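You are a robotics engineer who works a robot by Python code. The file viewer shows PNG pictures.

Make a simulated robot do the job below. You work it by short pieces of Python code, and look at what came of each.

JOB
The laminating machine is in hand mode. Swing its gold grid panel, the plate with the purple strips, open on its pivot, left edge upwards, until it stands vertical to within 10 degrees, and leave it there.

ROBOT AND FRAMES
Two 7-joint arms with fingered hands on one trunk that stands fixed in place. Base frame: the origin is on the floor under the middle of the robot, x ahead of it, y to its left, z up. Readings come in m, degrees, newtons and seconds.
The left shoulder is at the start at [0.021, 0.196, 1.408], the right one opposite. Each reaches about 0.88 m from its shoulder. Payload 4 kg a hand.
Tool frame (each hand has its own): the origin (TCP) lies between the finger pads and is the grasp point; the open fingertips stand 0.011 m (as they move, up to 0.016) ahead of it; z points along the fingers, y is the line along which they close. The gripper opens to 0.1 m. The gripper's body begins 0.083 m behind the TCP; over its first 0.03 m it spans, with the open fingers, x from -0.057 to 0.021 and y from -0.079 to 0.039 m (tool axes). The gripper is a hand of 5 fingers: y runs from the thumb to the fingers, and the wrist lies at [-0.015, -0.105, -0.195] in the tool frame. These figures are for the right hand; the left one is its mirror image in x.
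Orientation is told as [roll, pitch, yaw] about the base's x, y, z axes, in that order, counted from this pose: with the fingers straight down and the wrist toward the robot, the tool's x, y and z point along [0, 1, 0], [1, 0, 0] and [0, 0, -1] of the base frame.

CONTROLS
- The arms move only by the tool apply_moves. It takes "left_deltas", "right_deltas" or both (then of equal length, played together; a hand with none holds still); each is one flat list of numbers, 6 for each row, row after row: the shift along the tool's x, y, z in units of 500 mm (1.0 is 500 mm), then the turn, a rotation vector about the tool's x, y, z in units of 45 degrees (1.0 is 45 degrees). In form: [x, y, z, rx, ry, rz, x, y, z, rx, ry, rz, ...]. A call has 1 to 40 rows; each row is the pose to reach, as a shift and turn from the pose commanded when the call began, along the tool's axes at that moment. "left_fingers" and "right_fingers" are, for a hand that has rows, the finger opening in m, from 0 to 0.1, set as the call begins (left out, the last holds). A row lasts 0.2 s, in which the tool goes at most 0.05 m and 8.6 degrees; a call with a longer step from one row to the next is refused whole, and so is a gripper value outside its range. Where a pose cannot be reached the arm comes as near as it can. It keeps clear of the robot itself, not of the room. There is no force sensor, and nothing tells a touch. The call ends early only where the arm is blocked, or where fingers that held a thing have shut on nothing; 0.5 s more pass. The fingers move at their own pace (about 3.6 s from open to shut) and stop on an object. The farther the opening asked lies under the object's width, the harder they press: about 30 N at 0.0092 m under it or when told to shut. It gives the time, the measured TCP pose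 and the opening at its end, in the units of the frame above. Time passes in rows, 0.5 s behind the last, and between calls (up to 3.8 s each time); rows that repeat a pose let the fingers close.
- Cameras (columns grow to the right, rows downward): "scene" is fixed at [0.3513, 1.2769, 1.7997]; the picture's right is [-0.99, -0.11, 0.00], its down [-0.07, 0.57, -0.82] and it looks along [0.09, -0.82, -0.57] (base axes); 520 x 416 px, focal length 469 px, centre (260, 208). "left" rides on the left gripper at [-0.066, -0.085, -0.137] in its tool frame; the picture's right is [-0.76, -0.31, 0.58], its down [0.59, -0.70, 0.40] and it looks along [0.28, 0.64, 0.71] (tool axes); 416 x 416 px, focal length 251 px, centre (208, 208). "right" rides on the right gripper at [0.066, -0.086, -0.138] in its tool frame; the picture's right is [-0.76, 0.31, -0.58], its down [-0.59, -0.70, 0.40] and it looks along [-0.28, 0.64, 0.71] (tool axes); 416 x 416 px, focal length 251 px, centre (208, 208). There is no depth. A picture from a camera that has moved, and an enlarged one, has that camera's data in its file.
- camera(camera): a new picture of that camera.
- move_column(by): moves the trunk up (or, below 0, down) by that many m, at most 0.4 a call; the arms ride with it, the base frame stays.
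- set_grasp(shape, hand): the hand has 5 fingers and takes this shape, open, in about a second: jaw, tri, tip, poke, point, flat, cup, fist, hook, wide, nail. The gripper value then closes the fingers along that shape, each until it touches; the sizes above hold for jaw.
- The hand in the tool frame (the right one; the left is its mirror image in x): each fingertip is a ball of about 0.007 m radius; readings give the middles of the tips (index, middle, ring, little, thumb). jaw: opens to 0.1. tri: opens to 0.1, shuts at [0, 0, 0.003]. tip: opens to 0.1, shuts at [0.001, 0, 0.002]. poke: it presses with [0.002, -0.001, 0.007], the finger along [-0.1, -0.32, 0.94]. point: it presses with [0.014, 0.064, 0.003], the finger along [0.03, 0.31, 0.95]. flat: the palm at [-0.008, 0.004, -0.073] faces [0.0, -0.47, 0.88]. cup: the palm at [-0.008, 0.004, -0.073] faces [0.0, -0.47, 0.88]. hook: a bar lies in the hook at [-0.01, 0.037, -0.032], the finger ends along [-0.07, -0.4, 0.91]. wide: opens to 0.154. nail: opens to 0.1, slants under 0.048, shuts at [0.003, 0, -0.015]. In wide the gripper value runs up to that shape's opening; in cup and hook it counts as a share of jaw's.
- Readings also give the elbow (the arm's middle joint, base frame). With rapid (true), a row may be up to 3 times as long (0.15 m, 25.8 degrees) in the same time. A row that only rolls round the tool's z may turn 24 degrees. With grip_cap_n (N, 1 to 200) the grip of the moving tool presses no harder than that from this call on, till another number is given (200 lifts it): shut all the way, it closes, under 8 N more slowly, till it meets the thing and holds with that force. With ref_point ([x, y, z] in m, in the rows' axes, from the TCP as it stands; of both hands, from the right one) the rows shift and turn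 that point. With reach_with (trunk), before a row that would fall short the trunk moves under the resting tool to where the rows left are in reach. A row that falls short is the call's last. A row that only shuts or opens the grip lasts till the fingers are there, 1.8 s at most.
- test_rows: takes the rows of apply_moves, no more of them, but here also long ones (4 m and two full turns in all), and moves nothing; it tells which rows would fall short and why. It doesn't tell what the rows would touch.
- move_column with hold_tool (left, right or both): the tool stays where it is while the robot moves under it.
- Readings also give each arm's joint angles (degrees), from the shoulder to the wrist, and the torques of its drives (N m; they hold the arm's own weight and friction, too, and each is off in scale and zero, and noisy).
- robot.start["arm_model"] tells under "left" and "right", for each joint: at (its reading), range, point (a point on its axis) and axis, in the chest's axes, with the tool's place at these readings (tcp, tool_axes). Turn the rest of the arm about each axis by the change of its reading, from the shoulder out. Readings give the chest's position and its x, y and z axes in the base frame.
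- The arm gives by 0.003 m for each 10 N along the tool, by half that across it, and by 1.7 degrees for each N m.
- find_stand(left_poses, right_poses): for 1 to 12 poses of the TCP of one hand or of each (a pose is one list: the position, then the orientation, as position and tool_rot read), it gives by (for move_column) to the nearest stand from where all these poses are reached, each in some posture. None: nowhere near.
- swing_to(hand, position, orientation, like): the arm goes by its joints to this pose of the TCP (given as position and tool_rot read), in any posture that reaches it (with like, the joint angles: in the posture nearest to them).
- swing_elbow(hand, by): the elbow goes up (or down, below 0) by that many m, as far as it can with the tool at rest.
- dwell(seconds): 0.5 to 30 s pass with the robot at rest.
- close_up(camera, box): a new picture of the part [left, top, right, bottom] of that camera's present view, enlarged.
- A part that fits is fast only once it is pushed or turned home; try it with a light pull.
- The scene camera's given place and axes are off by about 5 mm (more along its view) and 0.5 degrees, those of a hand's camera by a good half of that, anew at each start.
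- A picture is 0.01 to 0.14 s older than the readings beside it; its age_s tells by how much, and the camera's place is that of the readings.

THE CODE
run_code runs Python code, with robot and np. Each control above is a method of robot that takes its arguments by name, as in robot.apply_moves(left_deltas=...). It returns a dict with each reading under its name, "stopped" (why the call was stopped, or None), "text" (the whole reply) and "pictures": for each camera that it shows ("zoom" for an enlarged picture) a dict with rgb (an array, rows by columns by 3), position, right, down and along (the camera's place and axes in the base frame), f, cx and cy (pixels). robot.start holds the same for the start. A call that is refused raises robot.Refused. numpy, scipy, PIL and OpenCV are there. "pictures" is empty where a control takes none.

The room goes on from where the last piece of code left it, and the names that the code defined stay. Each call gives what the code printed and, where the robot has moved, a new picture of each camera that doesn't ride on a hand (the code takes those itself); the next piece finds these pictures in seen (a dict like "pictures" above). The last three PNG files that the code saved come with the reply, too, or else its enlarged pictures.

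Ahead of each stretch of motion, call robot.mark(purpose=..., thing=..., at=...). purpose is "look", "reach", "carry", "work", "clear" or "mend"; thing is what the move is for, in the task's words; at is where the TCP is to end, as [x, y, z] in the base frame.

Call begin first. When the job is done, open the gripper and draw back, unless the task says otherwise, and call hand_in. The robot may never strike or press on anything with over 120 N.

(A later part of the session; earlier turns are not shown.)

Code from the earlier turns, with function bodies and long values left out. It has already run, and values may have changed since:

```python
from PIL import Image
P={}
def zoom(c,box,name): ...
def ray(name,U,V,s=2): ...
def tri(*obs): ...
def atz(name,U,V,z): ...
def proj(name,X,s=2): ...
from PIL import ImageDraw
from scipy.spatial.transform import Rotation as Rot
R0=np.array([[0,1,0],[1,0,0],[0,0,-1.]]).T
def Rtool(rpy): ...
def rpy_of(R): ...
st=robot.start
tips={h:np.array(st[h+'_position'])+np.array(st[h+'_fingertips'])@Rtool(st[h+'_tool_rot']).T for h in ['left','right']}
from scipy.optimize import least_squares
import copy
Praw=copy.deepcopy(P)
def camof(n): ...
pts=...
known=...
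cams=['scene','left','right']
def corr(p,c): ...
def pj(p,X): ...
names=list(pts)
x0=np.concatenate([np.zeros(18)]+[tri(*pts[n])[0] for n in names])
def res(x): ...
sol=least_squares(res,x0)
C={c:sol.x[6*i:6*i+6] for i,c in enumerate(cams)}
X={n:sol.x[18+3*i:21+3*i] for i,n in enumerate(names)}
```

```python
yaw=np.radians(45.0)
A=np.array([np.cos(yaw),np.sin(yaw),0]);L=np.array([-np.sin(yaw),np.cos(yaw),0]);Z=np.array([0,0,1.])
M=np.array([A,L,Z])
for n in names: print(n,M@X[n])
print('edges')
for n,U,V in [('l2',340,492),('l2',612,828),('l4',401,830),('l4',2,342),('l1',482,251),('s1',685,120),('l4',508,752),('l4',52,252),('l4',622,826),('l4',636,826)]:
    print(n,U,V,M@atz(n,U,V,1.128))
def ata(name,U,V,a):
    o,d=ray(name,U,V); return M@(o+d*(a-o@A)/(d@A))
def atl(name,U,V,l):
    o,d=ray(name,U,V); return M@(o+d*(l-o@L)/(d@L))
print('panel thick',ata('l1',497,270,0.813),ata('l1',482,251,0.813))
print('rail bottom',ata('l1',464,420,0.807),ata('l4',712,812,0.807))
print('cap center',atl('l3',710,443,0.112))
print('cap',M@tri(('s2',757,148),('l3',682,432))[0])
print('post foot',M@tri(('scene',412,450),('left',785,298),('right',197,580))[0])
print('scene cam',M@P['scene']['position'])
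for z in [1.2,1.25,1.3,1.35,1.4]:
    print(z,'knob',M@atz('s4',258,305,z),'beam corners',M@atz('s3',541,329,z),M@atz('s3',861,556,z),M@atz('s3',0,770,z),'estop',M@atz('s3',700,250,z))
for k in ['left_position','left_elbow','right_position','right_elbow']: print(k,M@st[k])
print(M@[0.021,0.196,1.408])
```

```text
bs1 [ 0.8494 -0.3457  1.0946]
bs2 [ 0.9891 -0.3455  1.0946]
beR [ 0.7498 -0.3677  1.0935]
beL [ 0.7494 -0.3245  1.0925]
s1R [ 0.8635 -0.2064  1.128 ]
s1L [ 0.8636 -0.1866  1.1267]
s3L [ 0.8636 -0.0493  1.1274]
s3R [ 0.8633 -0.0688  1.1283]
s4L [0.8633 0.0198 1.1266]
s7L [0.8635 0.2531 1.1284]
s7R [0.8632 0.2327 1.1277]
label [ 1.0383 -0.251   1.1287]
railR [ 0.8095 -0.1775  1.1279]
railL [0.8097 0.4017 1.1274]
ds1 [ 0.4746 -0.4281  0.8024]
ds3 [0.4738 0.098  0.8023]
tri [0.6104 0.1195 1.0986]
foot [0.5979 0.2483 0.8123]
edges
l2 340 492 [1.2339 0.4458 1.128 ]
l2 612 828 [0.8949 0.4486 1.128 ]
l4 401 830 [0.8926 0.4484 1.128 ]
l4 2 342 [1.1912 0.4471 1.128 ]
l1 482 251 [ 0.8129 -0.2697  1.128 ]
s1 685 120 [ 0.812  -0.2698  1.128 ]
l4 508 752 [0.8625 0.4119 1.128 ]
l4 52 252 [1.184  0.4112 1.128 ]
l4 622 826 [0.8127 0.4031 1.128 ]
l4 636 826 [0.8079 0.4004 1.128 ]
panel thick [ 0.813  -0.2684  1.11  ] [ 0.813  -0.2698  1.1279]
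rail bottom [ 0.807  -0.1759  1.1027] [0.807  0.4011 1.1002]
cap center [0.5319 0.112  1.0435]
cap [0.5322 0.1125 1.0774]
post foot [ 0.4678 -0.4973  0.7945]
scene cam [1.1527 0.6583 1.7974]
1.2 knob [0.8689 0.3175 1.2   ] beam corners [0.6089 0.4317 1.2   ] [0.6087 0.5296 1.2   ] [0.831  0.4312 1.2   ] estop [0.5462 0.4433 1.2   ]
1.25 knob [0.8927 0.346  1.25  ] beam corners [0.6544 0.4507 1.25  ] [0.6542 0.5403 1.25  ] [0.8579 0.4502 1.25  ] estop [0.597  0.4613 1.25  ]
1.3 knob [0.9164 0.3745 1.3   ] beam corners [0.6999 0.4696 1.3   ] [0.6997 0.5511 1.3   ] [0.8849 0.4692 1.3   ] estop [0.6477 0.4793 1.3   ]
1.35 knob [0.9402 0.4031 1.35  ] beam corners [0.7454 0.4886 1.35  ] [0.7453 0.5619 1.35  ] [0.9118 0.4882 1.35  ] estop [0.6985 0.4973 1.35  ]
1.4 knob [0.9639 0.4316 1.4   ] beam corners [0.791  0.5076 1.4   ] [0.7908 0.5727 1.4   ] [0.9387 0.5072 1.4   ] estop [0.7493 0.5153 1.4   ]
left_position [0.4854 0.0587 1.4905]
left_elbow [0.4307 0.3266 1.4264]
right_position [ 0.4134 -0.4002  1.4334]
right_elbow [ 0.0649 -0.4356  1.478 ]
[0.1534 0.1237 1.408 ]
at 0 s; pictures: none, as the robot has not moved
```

```python
am=st['arm_model']['left']
cp=np.array(st['chest position']);cR=np.array(st['chest axes']).T
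q_at=np.array(am['at']);rng=np.array(am['range']);pt=np.array(am['point']);ax=np.array(am['axis']);ax/=np.linalg.norm(ax,axis=1)[:,None]
def fk(q):
    R=np.eye(3);t=np.zeros(3);J=[]
    for i in range(7):
        J.append(R@pt[i]+t)
        Ri=Rot.from_rotvec(ax[i]*np.radians(q[i]-q_at[i])).as_matrix()
        t=R@(pt[i]-Ri@pt[i])+t;R=R@Ri
    return cR@(R@am['tcp']+t)+cp,cR@R@np.array(am['tool_axes']).T,np.array(J)@cR.T+cp
def ik(p,R,q0,ez=None,w=0.0005):
    def f(q):
        pp,RR,J=fk(q)
        r=list((pp-p)*10)+list(Rot.from_matrix(RR@R.T).as_rotvec()*3)+list((q-q0)*w)
        if ez is not None: r.append((J[3][2]-ez)*2)
        return r
    s=least_squares(f,np.clip(q0,rng[:,0]+.01,rng[:,1]-.01),bounds=(rng[:,0],rng[:,1]))
    return s.x,np.linalg.norm(s.fun[:6])
piv=np.array([0.83,0.112,1.075])
def grasp_pose(th,l=0.34,a=0.835,z=1.117):
    Rm=Rot.from_rotvec(A*np.radians(th)).as_matrix()
    p0=M.T@np.array([a,l,z]);c=M.T@piv
    Rg=np.array([-L,-Z,A]).T
    return c+Rm@(p0-c),Rm@Rg
print(M@grasp_pose(90)[0], rpy_of(grasp_pose(0)[1]),rpy_of(grasp_pose(90)[1]))
q0=np.array(st['left_joint angles'])
rs=np.random.RandomState(0)
p,R=grasp_pose(0)
for ez in [1.2,1.3,1.4]:
    S=[]
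    for k in range(14):
        q,e=ik(p,R,rs.uniform(rng[:,0],rng[:,1]),ez,w=0)
        if e<0.01 and not any(np.abs(q-s).max()<5 for s in S): S.append(q);print(ez,q.round(0),M@fk(q)[2][3])
print(robot.find_stand(left_poses=[list(grasp_pose(t)[0])+list(rpy_of(grasp_pose(t)[1])) for t in [0,30,60,90]])['text'])
```

```text
solution.py:74: UserWarning: Gimbal lock detected. Setting third angle to zero since it is not possible to uniquely determine all angles.
[0.835 0.07  1.303] [135.  90.   0.] [-90.   0. 135.]
1.2 [ -15.   49.   43.   76. -141.   45.    9.] [0.323  0.3399 1.2   ]
1.2 [ 46.  24.  89.  76.  -3. -66. 122.] [0.427  0.0898 1.2   ]
1.2 [ 165.  131. -137.   76.   39.  -45. -171.] [0.323  0.3399 1.2   ]
1.2 [ -15.   49.   43.   76.   39.  -45. -171.] [0.323  0.3399 1.2   ]
1.3 [ 70.  28. 109.  76. 160.  61. -84.] [0.4758 0.0638 1.3   ]
1.3 [ 139.  113. -146.   76.   44.  -29. -141.] [0.3391 0.3928 1.3   ]
1.3 [ -41.   67.   34.   76.   44.  -29. -141.] [0.3391 0.3928 1.3   ]
1.3 [ 70.  28. 109.  76. -20. -61.  96.] [0.4758 0.0638 1.3   ]
1.3 [ -41.   67.   34.   76. -136.   29.   39.] [0.3391 0.3928 1.3   ]
1.4 [  76.   98. -114.   76.   24.  -15.  -91.] [0.3822 0.3808 1.4   ]
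1.4 [ 93.  38. 126.  76. -35. -51.  71.] [0.4977 0.1028 1.4   ]
1.4 [  93.   38.  126.   76.  145.   51. -109.] [0.4977 0.1028 1.4   ]
1.4 [ -66.   77.   40.   76. -142.   20.   64.] [0.3641 0.3923 1.3637]
by: -0.1
at 0 s; pictures: scene
```

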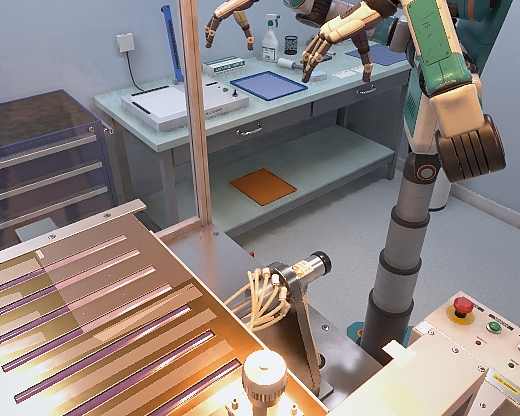

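```python
def zoom(c,box,name):
    r=robot.close_up(camera=c,box=box)
    p=r['pictures']['zoom']
    im=Image.fromarray(p['rgb']);im=im.resize((im.width*2,im.height*2),Image.LANCZOS)
    im.save(name+'.png'); Praw[name]=p; P[name]=corr(p,C[c])
def shot(c,name):
    p=robot.camera(camera=c)['pictures'][c]
    im=Image.fromarray(p['rgb']);im=im.resize((im.width*2,im.height*2),Image.LANCZOS)
    im.save(name+'.png'); Praw[name]=p; P[name]=corr(p,C[c])
for nm,U,V in [('roller end',298,600),('roller',460,825),('beam R',205,572),('beam R',352,815),('beam L',172,646),('beam L',264,826),('x',245,540),('x',283,592)]:
    print(nm,[ (M@atz('l2',U,V,z)).round(3) for z in [1.0,1.1,1.2,1.3]])
zoom('left',[0,336,100,416],'l6')
zoom('scene',[200,366,330,416],'s7')
zoom('scene',[420,336,520,416],'s8')
```

```text
roller end [array([1.444, 0.616, 1.   ]), array([1.275, 0.531, 1.1  ]), array([1.107, 0.445, 1.2  ]), array([0.938, 0.36 , 1.3  ])]
roller [array([1.158, 0.614, 1.   ]), array([1.034, 0.529, 1.1  ]), array([0.911, 0.444, 1.2  ]), array([0.787, 0.359, 1.3  ])]
beam R [array([1.598, 0.666, 1.   ]), array([1.405, 0.573, 1.1  ]), array([1.212, 0.48 , 1.2  ]), array([1.019, 0.387, 1.3  ])]
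beam R [array([1.269, 0.67 , 1.   ]), array([1.128, 0.576, 1.1  ]), array([0.987, 0.482, 1.2  ]), array([0.846, 0.389, 1.3  ])]
beam L [array([1.596, 0.723, 1.   ]), array([1.404, 0.621, 1.1  ]), array([1.211, 0.519, 1.2  ]), array([1.018, 0.417, 1.3  ])]
beam L [array([1.363, 0.728, 1.   ]), array([1.207, 0.625, 1.1  ]), array([1.051, 0.522, 1.2  ]), array([0.895, 0.42 , 1.3  ])]
x [array([1.558, 0.623, 1.   ]), array([1.372, 0.537, 1.1  ]), array([1.185, 0.451, 1.2  ]), array([0.998, 0.364, 1.3  ])]
x [array([1.469, 0.622, 1.   ]), array([1.296, 0.536, 1.1  ]), array([1.124, 0.45 , 1.2  ]), array([0.951, 0.363, 1.3  ])]
at 0 s; pictures: l6.png, s7.png, s8.png
```

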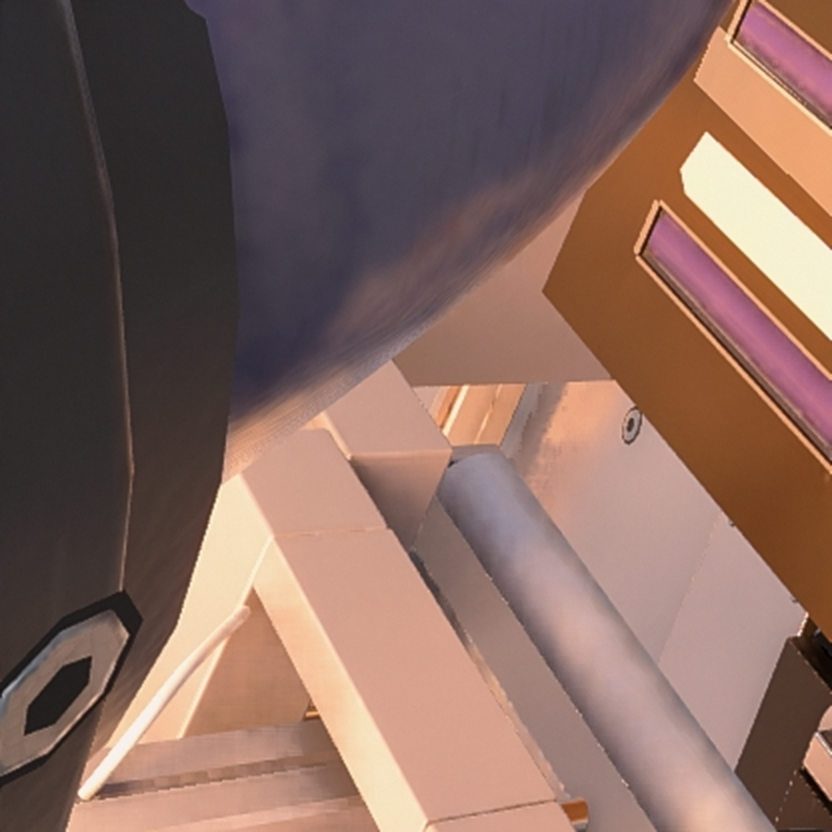

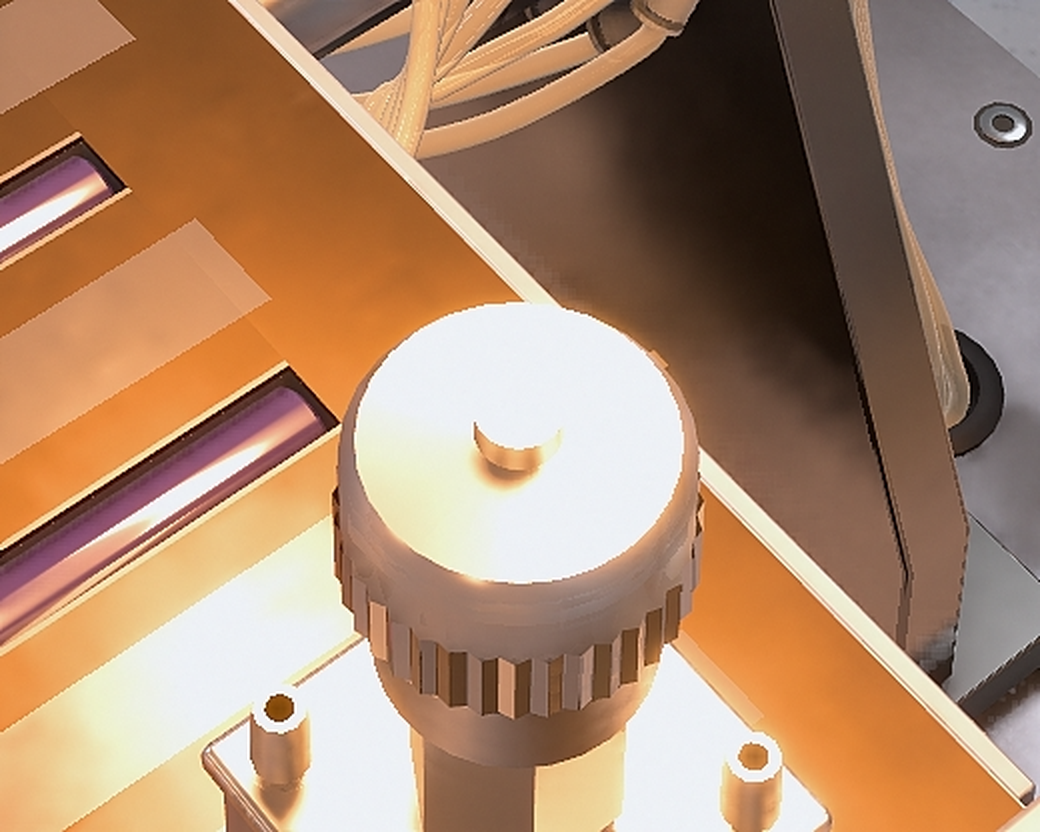

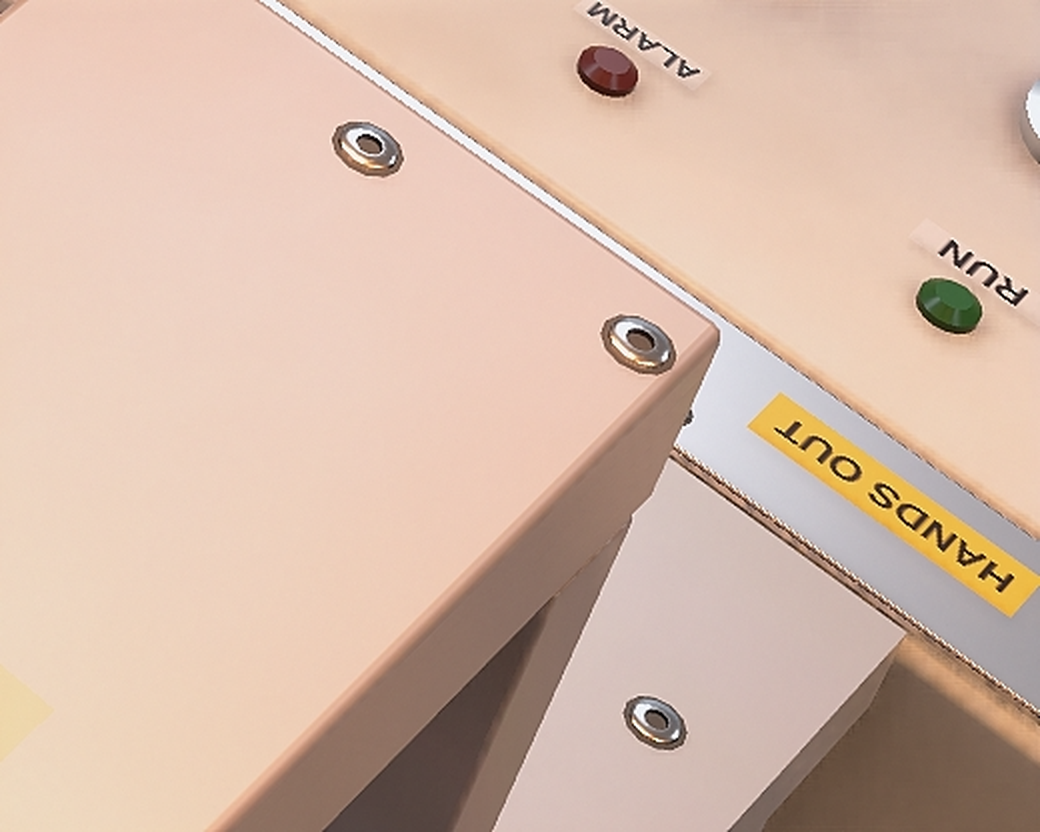

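```python
def grasp_pose(th,l=0.34,a=0.838,z=1.117,yw=20,pit=0,back=0):
    Rm=Rot.from_rotvec(A*np.radians(th)).as_matrix()
    Rg=Rot.from_rotvec(Z*np.radians(yw)).as_matrix()@Rot.from_rotvec(L*np.radians(pit)).as_matrix()@np.array([-L,-Z,A]).T
    p0=M.T@np.array([a,l,z])-back*Rg[:,2];c=M.T@piv
    return c+Rm@(p0-c),Rm@Rg
WR=np.array([0.015,-0.105,-0.195])
def interp(p0,Ra,p1,Rb,n,ref=np.zeros(3),ease=False):
    rv=Rot.from_matrix(Ra.T@Rb).as_rotvec();out=[]
    for i in range(1,n+1):
        s=i/n
        if ease: s=0.5*s+0.5*(3*s*s-2*s**3)
        R=Ra@Rot.from_rotvec(rv*s).as_matrix()
        w=(p0+Ra@ref)*(1-s)+(p1+Rb@ref)*s
        out.append((w-R@ref,R))
    return out
def rows(p0,Ra,poses):
    o=[]
    for p,R in poses:
        o+=list(Ra.T@(p-p0)/0.5)+list(Rot.from_matrix(Ra.T@R).as_rotvec(degrees=True)/45)
    return [float(v) for v in o]
ps=np.array(st['left_position']);Rs=Rtool(st['left_tool_rot'])
pre=grasp_pose(0,back=0.08)
path=interp(ps,Rs,*pre,20,WR)+interp(*pre,*grasp_pose(0),3)+[grasp_pose(t) for t in np.linspace(7.5,90,12)]+[grasp_pose(90,back=b) for b in [.04,.08,.12]]
q=q0.copy()
for p,R in path:
    q,e=ik(p,R,q);J=fk(q)[2]
    print(q.round(0),round(e,3),'tcp',(M@p).round(3),'elb',(M@J[3]).round(3),'wr',(M@J[5]).round(3))
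r=robot.test_rows(left_deltas=rows(ps,Rs,path));print(r)
print(proj('scene',st['left_elbow']))
for z in [1.0,1.05,1.1]: print(M@atz('s3',428,330,z),M@atz('s3',700,120,z),M@atz('s3',718,180,z+0.04))
```

```text
[  76.   94.  -24.  121.  102. -104.   24.] 0.0 tcp [0.491 0.076 1.462] elb [0.392 0.37  1.438] wr [0.43  0.148 1.662]
[ 76. 101. -31. 123. 102. -99.  15.] 0.0 tcp [0.498 0.094 1.434] elb [0.364 0.393 1.445] wr [0.438 0.152 1.639]
[ 76. 106. -37. 125. 102. -95.   6.] 0.0 tcp [0.507 0.112 1.407] elb [0.344 0.408 1.449] wr [0.446 0.157 1.616]
[ 76. 109. -42. 126. 100. -91.  -2.] 0.0 tcp [0.516 0.13  1.382] elb [0.328 0.417 1.452] wr [0.455 0.161 1.593]
[ 75. 112. -47. 127.  97. -88. -10.] 0.0 tcp [0.526 0.148 1.358] elb [0.315 0.423 1.455] wr [0.463 0.166 1.57 ]
[ 74. 114. -52. 127.  93. -86. -17.] 0.0 tcp [0.538 0.166 1.335] elb [0.306 0.428 1.458] wr [0.471 0.17  1.547]
[ 73. 115. -56. 127.  90. -83. -24.] 0.0 tcp [0.55  0.184 1.313] elb [0.3   0.43  1.461] wr [0.479 0.175 1.523]
[ 71. 116. -60. 127.  85. -80. -30.] 0.0 tcp [0.564 0.201 1.293] elb [0.297 0.431 1.464] wr [0.487 0.179 1.5  ]
[ 69. 117. -63. 126.  81. -77. -36.] 0.0 tcp [0.578 0.218 1.274] elb [0.296 0.431 1.467] wr [0.495 0.183 1.477]
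[ 67. 117. -67. 125.  76. -74. -41.] 0.0 tcp [0.593 0.233 1.256] elb [0.297 0.43  1.47 ] wr [0.503 0.188 1.454]
[ 65. 117. -70. 124.  71. -71. -46.] 0.0 tcp [0.609 0.248 1.239] elb [0.301 0.428 1.471] wr [0.512 0.192 1.431]
[ 63. 116. -72. 122.  65. -68. -50.] 0.0 tcp [0.625 0.261 1.223] elb [0.307 0.425 1.472] wr [0.52  0.197 1.408]
[ 61. 115. -75. 120.  60. -65. -53.] 0.0 tcp [0.642 0.273 1.208] elb [0.315 0.421 1.471] wr [0.528 0.201 1.384]
[ 59. 113. -77. 118.  55. -62. -56.] 0.0 tcp [0.659 0.283 1.194] elb [0.323 0.416 1.469] wr [0.536 0.205 1.361]
[ 57. 111. -79. 115.  49. -60. -59.] 0.0 tcp [0.677 0.292 1.18 ] elb [0.333 0.411 1.465] wr [0.544 0.21  1.338]
[ 55. 109. -81. 112.  43. -57. -61.] 0.0 tcp [0.694 0.299 1.167] elb [0.343 0.406 1.46 ] wr [0.552 0.214 1.315]
[ 53. 107. -83. 109.  37. -55. -63.] 0.0 tcp [0.712 0.305 1.154] elb [0.354 0.4   1.453] wr [0.56  0.219 1.292]
[ 52. 104. -85. 105.  32. -53. -64.] 0.0 tcp [0.729 0.309 1.142] elb [0.365 0.393 1.444] wr [0.569 0.223 1.268]
[ 50. 102. -87. 102.  26. -51. -66.] 0.0 tcp [0.746 0.312 1.13 ] elb [0.375 0.386 1.434] wr [0.577 0.227 1.245]
[ 49.  99. -88.  97.  20. -49. -67.] 0.0 tcp [0.763 0.313 1.117] elb [0.385 0.378 1.423] wr [0.585 0.232 1.222]
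[ 49.  97. -87.  91.  22. -45. -70.] 0.0 tcp [0.788 0.322 1.117] elb [0.393 0.371 1.415] wr [0.61  0.241 1.222]
[ 50.  94. -86.  84.  25. -42. -75.] 0.0 tcp [0.813 0.331 1.117] elb [0.401 0.363 1.406] wr [0.635 0.25  1.222]
[ 50.  91. -86.  77.  29. -38. -80.] 0.0 tcp [0.838 0.34  1.117] elb [0.41  0.353 1.395] wr [0.66  0.259 1.222]
[ 52.  92. -83.  80.  27. -47. -86.] 0.0 tcp [0.838 0.333 1.146] elb [0.409 0.354 1.398] wr [0.66  0.239 1.24 ]
[ 54.  92. -81.  82.  25. -55. -93.] 0.0 tcp [0.838 0.321 1.175] elb [0.411 0.352 1.399] wr [0.66  0.216 1.255]
[ 55.  90. -80.  85.  22. -63. -99.] 0.0 tcp [0.838 0.307 1.201] elb [0.415 0.348 1.396] wr [0.66  0.192 1.267]
[  57.   89.  -78.   86.   18.  -71. -104.] 0.0 tcp [0.838 0.288 1.225] elb [0.421 0.341 1.392] wr [0.66  0.166 1.276]
[  59.   86.  -77.   87.   14.  -78. -111.] 0.0 tcp [0.838 0.267 1.247] elb [0.428 0.33  1.386] wr [0.66  0.139 1.281]
[  60.   84.  -77.   87.   10.  -84. -117.] 0.0 tcp [0.838 0.244 1.266] elb [0.437 0.318 1.379] wr [0.66  0.112 1.283]
[  62.   80.  -78.   86.    5.  -89. -123.] 0.0 tcp [0.838 0.217 1.281] elb [0.446 0.302 1.372] wr [0.66  0.085 1.281]
[  63.   77.  -79.   85.    0.  -94. -129.] 0.0 tcp [0.838 0.19  1.293] elb [0.455 0.285 1.364] wr [0.66  0.058 1.276]
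[  65.   73.  -81.   84.   -5.  -97. -134.] 0.0 tcp [0.838 0.16  1.302] elb [0.463 0.266 1.357] wr [0.66  0.032 1.267]
[  66.   69.  -83.   81.  -10. -100. -140.] 0.0 tcp [0.838 0.13  1.306] elb [0.471 0.246 1.35 ] wr [0.66  0.008 1.255]
[  67.   66.  -86.   78.  -14. -101. -145.] 0.0 tcp [0.838 0.1   1.307] elb [0.477 0.224 1.343] wr [ 0.66  -0.015  1.24 ]
[  68.   62.  -89.   75.  -18. -102. -150.] 0.0 tcp [0.838 0.07  1.303] elb [0.481 0.202 1.336] wr [ 0.66  -0.035  1.222]
[  66.   64.  -89.   84.  -18. -109. -149.] 0.0 tcp [0.8   0.07  1.289] elb [0.477 0.218 1.334] wr [ 0.622 -0.035  1.209]
[  58.   66.  -83.   91.  -22. -115. -150.] 0.001 tcp [0.763 0.07  1.276] elb [0.468 0.233 1.32 ] wr [ 0.585 -0.035  1.195]
[  31.   62.  -50.   98.  -39. -115. -161.] 0.001 tcp [0.725 0.07  1.262] elb [0.437 0.253 1.261] wr [ 0.547 -0.035  1.181]
{'stopped': None, 'text': 'every row is in reach\nleft fingertips at the last pose, as now bent (base frame): [[0.424, 0.599, 1.27], [0.429, 0.608, 1.255], [0.43, 0.61, 1.238], [0.423, 0.596, 1.217], [0.507, 0.523, 1.266]]', 'every row is in reach': '', 'left fingertips at the last pose, as now bent (base frame)': [[0.424, 0.599, 1.27], [0.429, 0.608, 1.255], [0.43, 0.61, 1.238], [0.423, 0.596, 1.217], [0.507, 0.523, 1.266]], 'pictures': {}}
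[939.8151 297.5117]
[0.4611 0.3292 1.    ] [0.2787 0.3309 1.    ] [0.3462 0.3699 1.04  ]
[0.5045 0.3498 1.05  ] [0.3336 0.3515 1.05  ] [0.3994 0.3889 1.09  ]
[0.5478 0.3705 1.1   ] [0.3884 0.372  1.1   ] [0.4527 0.408  1.14  ]
at 0 s; pictures: scene
```

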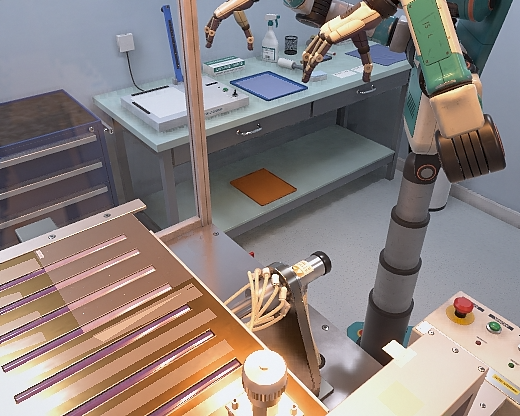

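```python
def check(p0,Ra,poses):
    mp=mr=0
    for p,R in poses:
        mp=max(mp,np.linalg.norm(p-p0));mr=max(mr,np.degrees(Rot.from_matrix(Ra.T@R).magnitude()));p0,Ra=p,R
    return mp,mr
def show(r):
    print('stopped',r['stopped'],'clock',r['clock'])
    print('tcp',M@r['left_position'],'open',r['left_opening'],'elbow',M@r['left_elbow'])
    print('axes',(M@Rtool(r['left_tool_rot'])).T.round(3).tolist())
    print('q',r['left_joint angles'],'tau',r['left_joint torques'],'chest',r['chest position'])
    print('tips',((np.array(r['left_position'])+np.array(r['left_fingertips'])@Rtool(r['left_tool_rot']).T)@M.T).round(4).tolist())
pre=grasp_pose(0,l=0.365,yw=12,back=0.09)
appr=interp(ps,Rs,*pre,19,WR)
print(check(ps,Rs,appr))
full=appr+[grasp_pose(0,l=0.365,yw=12)]+[grasp_pose(t,l=0.365,yw=12) for t in np.linspace(7.5,90,12)]+[grasp_pose(90,l=0.365,yw=12,back=0.08)]
t=robot.test_rows(left_deltas=rows(ps,Rs,full));print(t['text'])
assert 'every row' in t['text']
robot.mark(purpose='reach',thing='gold grid panel, front edge near its left end',at=[float(v) for v in grasp_pose(0,l=0.365)[0]])
r=robot.apply_moves(left_deltas=rows(ps,Rs,appr[:13]),left_fingers=0.085)
cmd=appr[12];show(r);print(M@cmd[0])
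shot('left','l7')
```

```text
(np.float64(0.03700056805154505), np.float64(7.403105323026996))
every row is in reach
left fingertips at the last pose, as now bent (base frame): [[0.449, 0.624, 1.32], [0.453, 0.631, 1.304], [0.452, 0.632, 1.286], [0.443, 0.616, 1.267], [0.532, 0.547, 1.314]]
stopped None clock 3.1
tcp [0.6529 0.3047 1.2031] open 0.0843 elbow [0.2866 0.4321 1.4785]
axes [[0.671, -0.627, 0.395], [-0.016, -0.546, -0.838], [0.741, 0.556, -0.377]]
q [62.4, 119.7, -81.4, 119.5, 56.6, -54.0, -63.6] tau [0.77, 7.05, 7.82, -0.74, -0.44, 0.25, 0.05] chest [0.0025, 0.0006, 1.4071]
tips [[0.6499, 0.2826, 1.1589], [0.6625, 0.2735, 1.1654], [0.6699, 0.2606, 1.171], [0.6674, 0.2411, 1.1867], [0.656, 0.3335, 1.2436]]
[0.6504 0.3061 1.2013]
at 3 s; pictures: scene, l7.png
```

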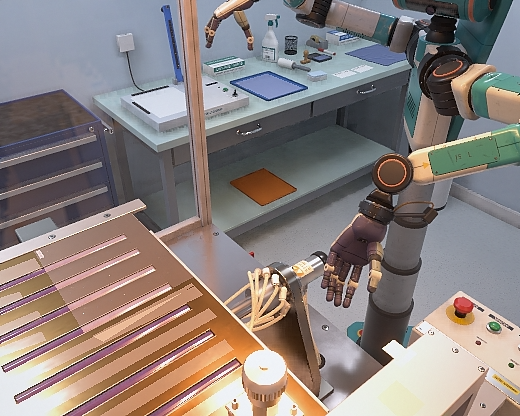

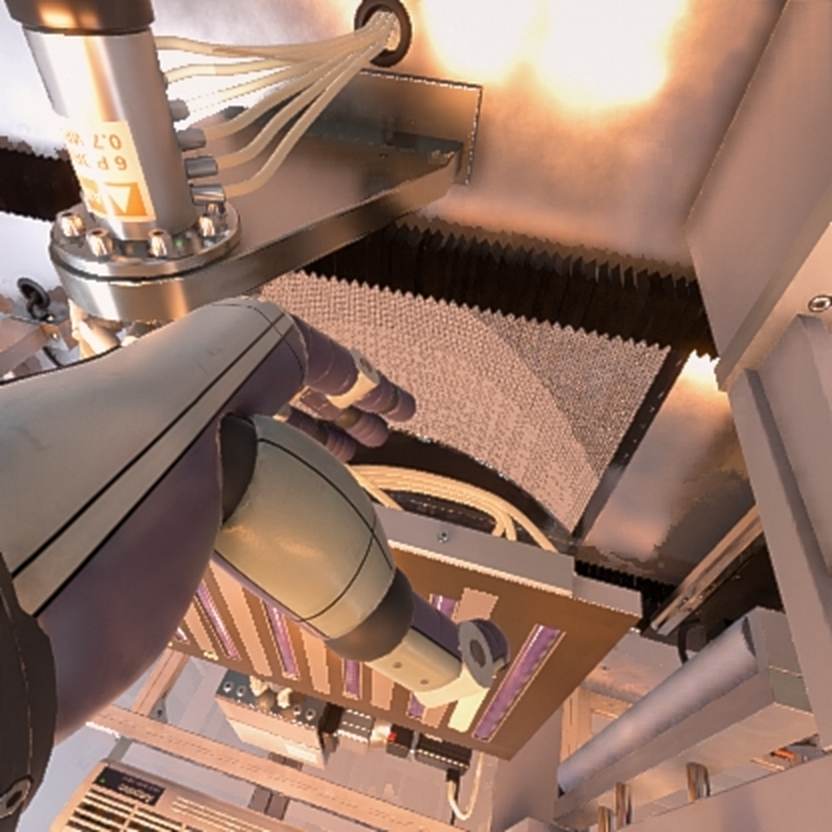

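```python
zoom('left',[170,200,340,370],'l8')
zoom('left',[280,80,416,216],'l9')
print('corner top',M@atz('l7',640,618,1.128),'bottom',ata('l7',641,594,0.813))
print('railL',M@atz('l7',573,592,1.128),ata('l7',574,558,0.807))
print('upright foot',M@atz('l7',686,232,0.802),M@atz('l7',790,0,0.802))
```

```text
corner top [0.8119 0.4477 1.128 ] bottom [0.813  0.4498 1.1097]
railL [0.8032 0.4015 1.128 ] [0.807  0.4022 1.0999]
upright foot [0.6877 0.4588 0.802 ] [0.5209 0.4551 0.802 ]
at 3 s; pictures: l8.png, l9.png
```

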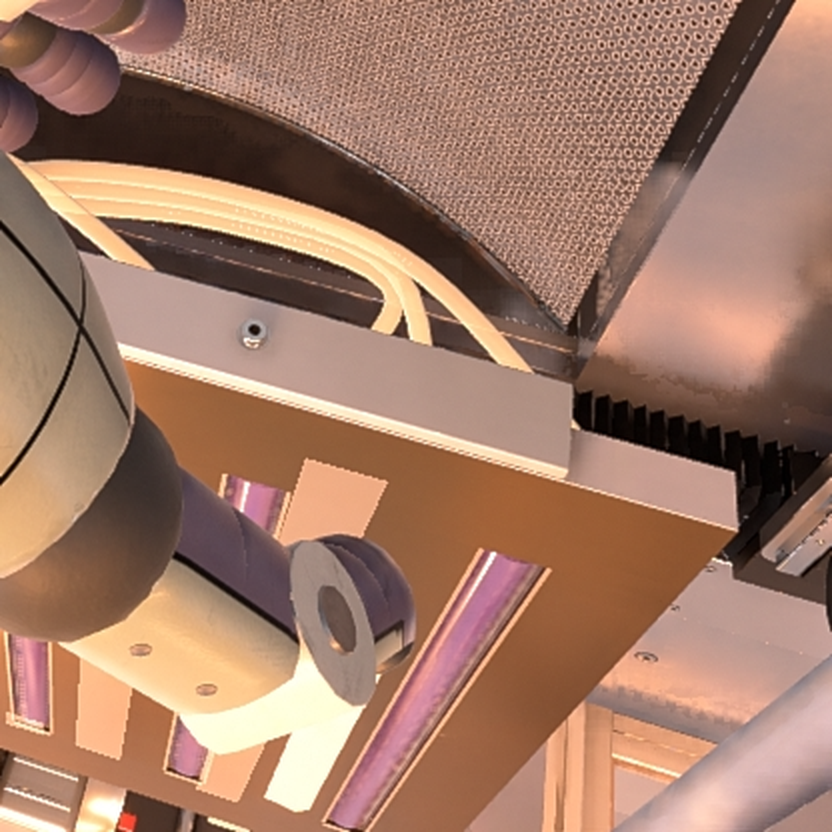

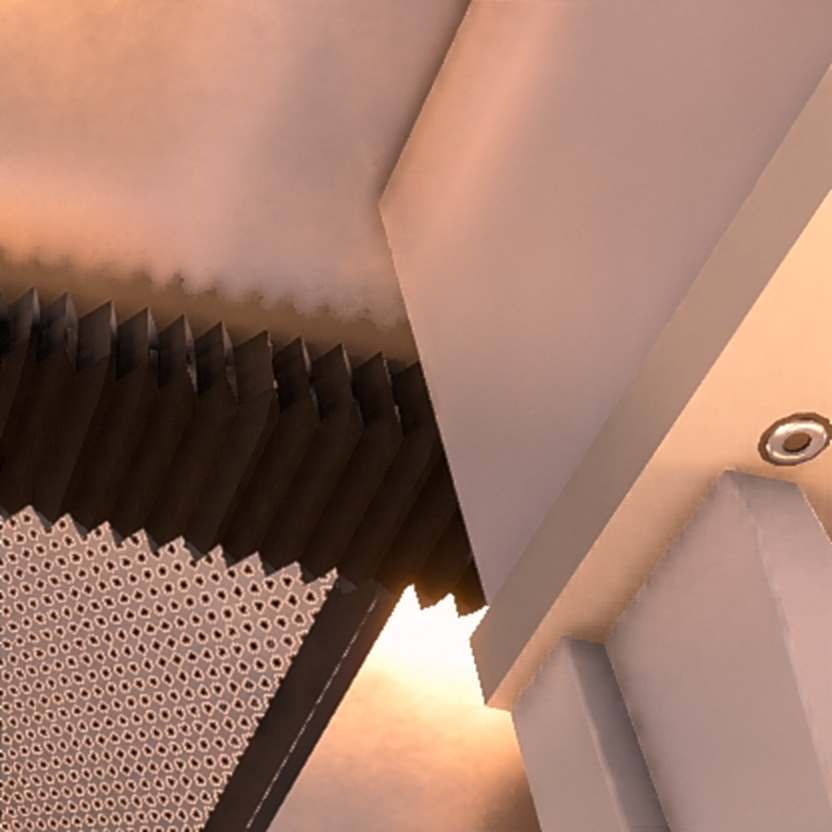

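```python
print(M@P['l7']['position'])
im=Image.open('l8.png');d=ImageDraw.Draw(im)
for n,U,V,col in [('l4',778,612,'red'),('l4',826,540,'blue'),('l3',110,500,'green')]:
    for a in np.arange(0.81,0.90,0.01):
        x=ata(n,U,V,a);u,v=proj('l8',M.T@x);d.ellipse([u-2,v-2,u+2,v+2],fill=col);d.text((u+4,v-4),'%.2f %.3f %.3f'%tuple(x),fill=col)
im.save('ov.png')
for l,yw in [(0.385,20),(0.40,25),(0.42,33)]:
    kw=dict(l=l,yw=yw,a=0.828)
    full=interp(*cmd,*grasp_pose(0,back=0.06,**kw),6,WR)+[grasp_pose(0,**kw)]+[grasp_pose(t,**kw) for t in np.linspace(7.5,90,12)]+[grasp_pose(90,back=b,**kw) for b in (0.04,0.08)]
    print(robot.test_rows(left_deltas=rows(*cmd,full))['text'])
    q=np.array(r['left_joint angles'])
    for i,(p,R) in enumerate(full):
        q,e=ik(p,R,q)
        if i in (6,12,18,20): print(q.round(),round(e,3),M@fk(q)[2][3])
```

```text
[0.4987 0.3183 1.3058]
every row is in reach
left fingertips at the last pose, as now bent (base frame): [[0.449, 0.616, 1.329], [0.454, 0.621, 1.314], [0.454, 0.624, 1.298], [0.448, 0.614, 1.277], [0.521, 0.548, 1.324]]
[ 55.  95. -94.  75.  28. -32. -78.] 0.0 [0.3971 0.3669 1.4049]
[  63.   90.  -78.   91.   12.  -83. -119.] 0.0 [0.4176 0.3444 1.399 ]
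[  71.   65.  -86.   82.  -19. -104. -156.] 0.0 [0.4798 0.2199 1.3523]
[  52.   68.  -70.   98.  -27. -115. -160.] 0.001 [0.4617 0.2511 1.3208]
every row is in reach
left fingertips at the last pose, as now bent (base frame): [[0.45, 0.618, 1.338], [0.457, 0.624, 1.323], [0.458, 0.628, 1.307], [0.453, 0.619, 1.285], [0.523, 0.55, 1.333]]
[ 55.  94. -93.  73.  31. -35. -78.] 0.0 [0.4013 0.3626 1.4014]
[  63.   89.  -78.   89.   10.  -85. -116.] 0.0 [0.421  0.3402 1.3966]
[  72.   65.  -87.   80.  -22. -104. -153.] 0.0 [0.4812 0.2154 1.3527]
[  53.   67.  -71.   95.  -31. -115. -157.] 0.001 [0.4635 0.2459 1.3197]
every row is in reach
left fingertips at the last pose, as now bent (base frame): [[0.453, 0.621, 1.348], [0.461, 0.628, 1.335], [0.464, 0.634, 1.319], [0.461, 0.627, 1.296], [0.526, 0.554, 1.344]]
[ 54.  91. -91.  69.  35. -41. -78.] 0.0 [0.4096 0.3534 1.3934]
[  65.   87.  -79.   85.    7.  -89. -112.] 0.0 [0.4285 0.3302 1.3912]
[  73.   63.  -89.   75.  -27. -105. -148.] 0.0 [0.4841 0.2051 1.3536]
[  55.   66.  -74.   89.  -35. -115. -152.] 0.001 [0.467  0.2346 1.3171]
at 3 s; pictures: scene, ov.png
```

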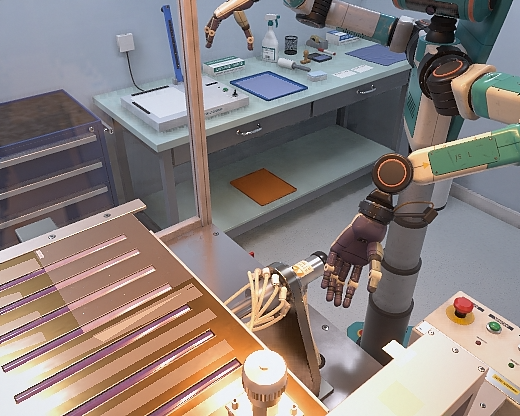

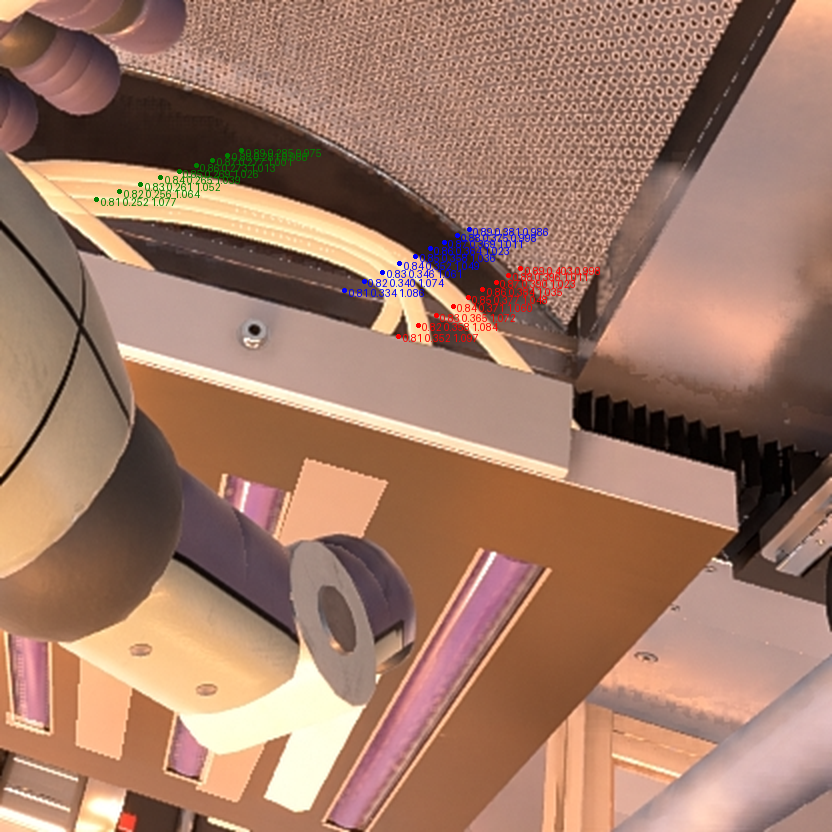

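```python
kw=dict(l=0.385,yw=20,a=0.828,z=1.116)
seg=interp(*cmd,*grasp_pose(0,back=0.055,**kw),6,WR)
print(check(*cmd,seg))
robot.mark(purpose='reach',thing='gold grid panel, front edge near its left end',at=[float(v) for v in grasp_pose(0,**kw)[0]])
r=robot.apply_moves(left_deltas=rows(*cmd,seg),left_fingers=0.06)
cmd=seg[-1];show(r);print(M@cmd[0])
shot('left','l10')
zoom('left',[140,140,320,320],'l11')
zoom('scene',[260,290,400,416],'s9')
```

```text
(np.float64(0.029373550844014273), np.float64(6.594057313787884))
stopped None clock 4.8
tcp [0.7782 0.3671 1.1156] open 0.0617 elbow [0.3765 0.3876 1.4273]
axes [[0.34, -0.94, 0.005], [0.003, -0.005, -1.0], [0.94, 0.34, 0.001]]
q [53.7, 100.9, -94.8, 90.3, 19.9, -39.2, -68.3] tau [3.24, 11.13, 7.14, -1.42, -0.47, -0.33, -0.05] chest [0.0011, -0.0003, 1.4073]
tips [[0.7801, 0.3739, 1.0778], [0.7862, 0.3581, 1.0786], [0.7868, 0.3416, 1.0775], [0.7794, 0.3216, 1.078], [0.7815, 0.3677, 1.1531]]
[0.7763 0.3662 1.116 ]
at 5 s; pictures: scene, l10.png, l11.png, s9.png
```

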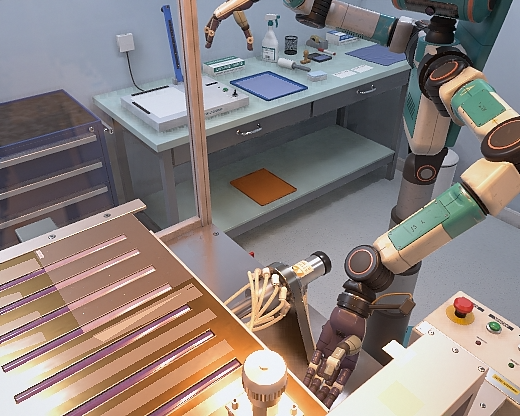

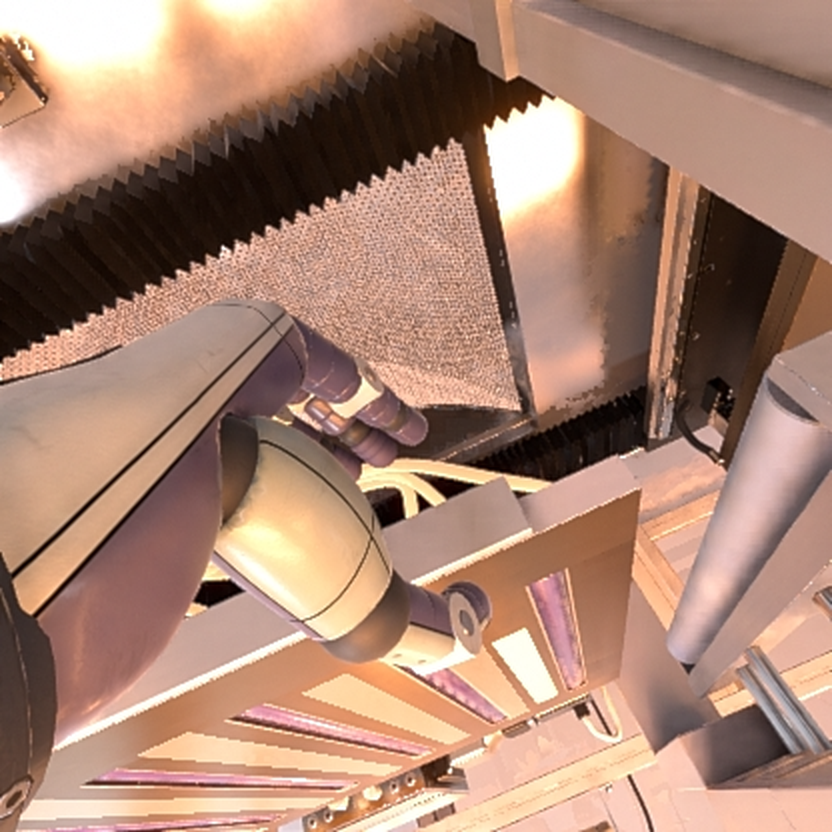

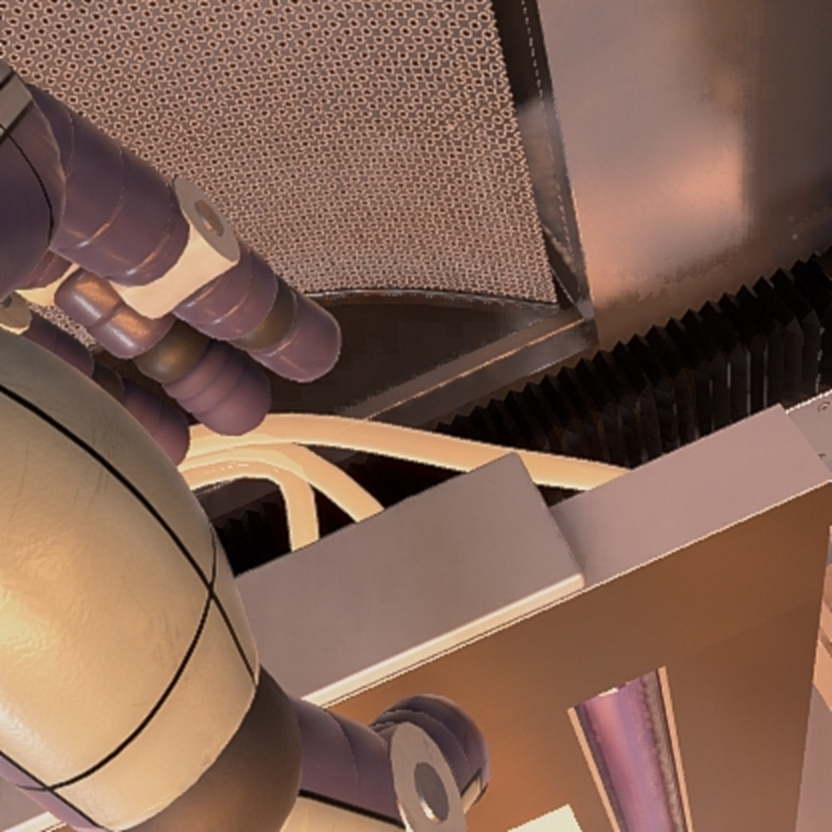

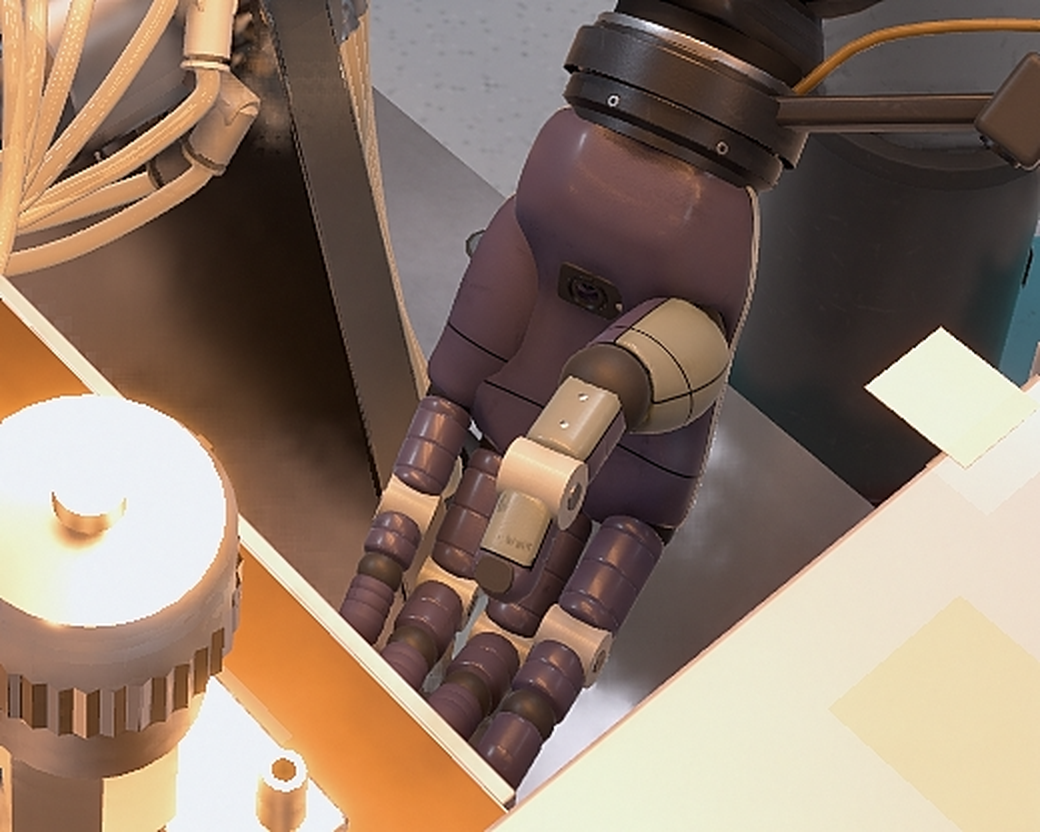

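```python
print('corner',M@tri(('l10',640,489),('l8',737,528))[0])
print('rail bottom L',M@tri(('l11',515,453),('l8',573,383),('l4',712,812))[0])
print('rail top L',M@tri(('l11',582,577),('l8',568,472),('l4',636,826))[0])
print('roller end',M@tri(('l10',768,379),('l7',749,617))[0])
print('upright plate corner',M@tri(('l10',507,82),('l9',487,706))[0])
sil=[('l7',24,36),('l7',65,165),('l7',153,35),('l7',196,215),('l3',560,328),('l3',660,360),('l3',560,458),('l3',638,487),('s2',640,150),('s2',703,114),('s2',680,247),('s2',762,202)]
def f(x):
    o=[]
    for s in sil:
        c,d=ray(*s);c=M@c;d=M@d;d2=d[1:]/np.linalg.norm(d[1:]);v=x[:2]-c[1:]
        o.append(abs(v[0]*d2[1]-v[1]*d2[0])-x[2])
    return o
s=least_squares(f,[0.112,1.075,0.025]);print(s.x,s.fun)
```

```text
corner [0.8101 0.4475 1.1271]
rail bottom L [0.8087 0.4023 1.0976]
rail top L [0.811  0.4027 1.124 ]
roller end [0.8139 0.5212 1.1042]
upright plate corner [0.685  0.4496 1.041 ]
[0.1123 1.0778 0.0259] [-0.0013  0.0022 -0.0002 -0.     -0.0013  0.0006  0.0006 -0.0015 -0.0002
  0.0001 -0.0004  0.0015]
at 5 s; pictures: none, as the robot has not moved
```

```python
piv=np.array([0.83,0.112,1.078])
kw=dict(l=0.385,yw=20,a=0.828,z=1.118)
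seg=interp(*cmd,*grasp_pose(0,**kw),3)
r=robot.apply_moves(left_deltas=rows(*cmd,seg));cmd=seg[-1];show(r)
if r['stopped'] is None and np.linalg.norm(np.array(r['left_position'])-cmd[0])<0.005:
    r=robot.apply_moves(left_deltas=[0]*6,left_fingers=0.0);show(r)
shot('left','l12')
zoom('left',[140,140,320,320],'l13')
```

```text
stopped None clock 6.0
tcp [0.8299 0.3854 1.1209] open 0.0616 elbow [0.3981 0.3693 1.4095]
axes [[0.339, -0.941, 0.002], [0.001, -0.002, -1.0], [0.941, 0.339, 0.0]]
q [52.6, 95.3, -91.1, 75.6, 28.6, -31.9, -78.8] tau [4.5, 11.89, 6.57, -2.03, -0.6, -0.3, 0.04] chest [0.001, -0.0005, 1.4073]
tips [[0.8317, 0.3922, 1.0831], [0.8378, 0.3765, 1.0838], [0.8392, 0.3603, 1.084], [0.8309, 0.34, 1.0832], [0.8332, 0.3866, 1.1587]]
stopped None clock 9.1
tcp [0.8309 0.3842 1.1197] open 0.0149 elbow [0.3986 0.37   1.4069]
axes [[0.337, -0.941, -0.005], [0.014, 0.011, -1.0], [0.941, 0.337, 0.017]]
q [52.4, 95.2, -91.7, 75.7, 26.1, -32.3, -76.4] tau [6.39, 11.91, 8.62, -2.13, -0.58, 0.08, 0.19] chest [0.0033, 0.0013, 1.4066]
tips [[0.8337, 0.3921, 1.1015], [0.8387, 0.3751, 1.108], [0.8404, 0.3586, 1.1072], [0.835, 0.3401, 1.0952], [0.8328, 0.3863, 1.1345]]
at 9 s; pictures: scene, l12.png, l13.png
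```

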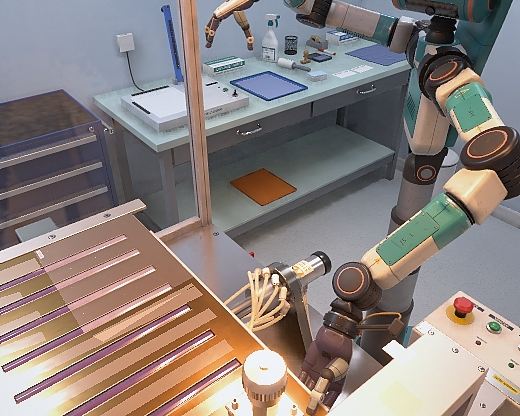

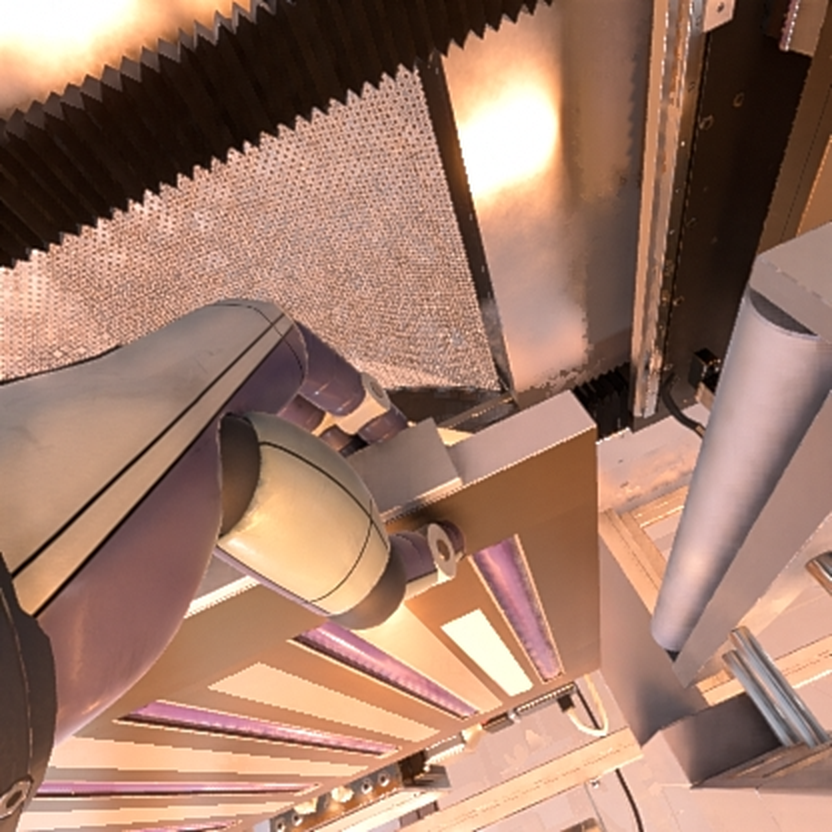

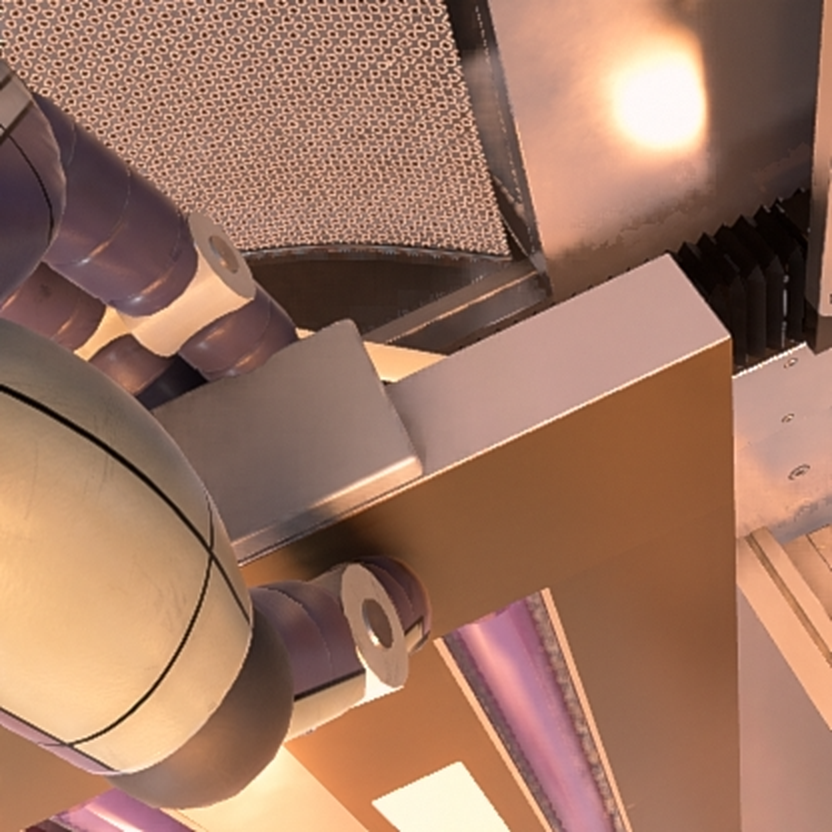

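```python
robot.mark(purpose='work',thing='gold grid panel: swing it open, left edge upwards',at=[float(v) for v in grasp_pose(90,**kw)[0]])
seg=[grasp_pose(t,**kw) for t in [0.8,2,3.5,5.5,8]]
r=robot.apply_moves(left_deltas=rows(*cmd,seg));cmd=seg[-1];show(r);print(M@cmd[0])
zoom('left',[140,140,320,320],'l14')
```

```text
stopped None clock 10.6
tcp [0.8323 0.3762 1.1583] open 0.0146 elbow [0.3917 0.3724 1.4137]
axes [[0.34, -0.931, -0.132], [0.014, 0.145, -0.989], [0.94, 0.334, 0.062]]
q [53.2, 96.6, -86.8, 80.4, 26.2, -42.4, -85.6] tau [7.93, 17.96, 11.32, -5.29, -2.22, -1.45, 0.03] chest [0.002, 0.0015, 1.4058]
tips [[0.8331, 0.3902, 1.1404], [0.8393, 0.3688, 1.1432], [0.8426, 0.3529, 1.1415], [0.8353, 0.3358, 1.129], [0.8335, 0.3761, 1.1718]]
[0.828  0.3768 1.1556]
at 11 s; pictures: scene, l14.png
```

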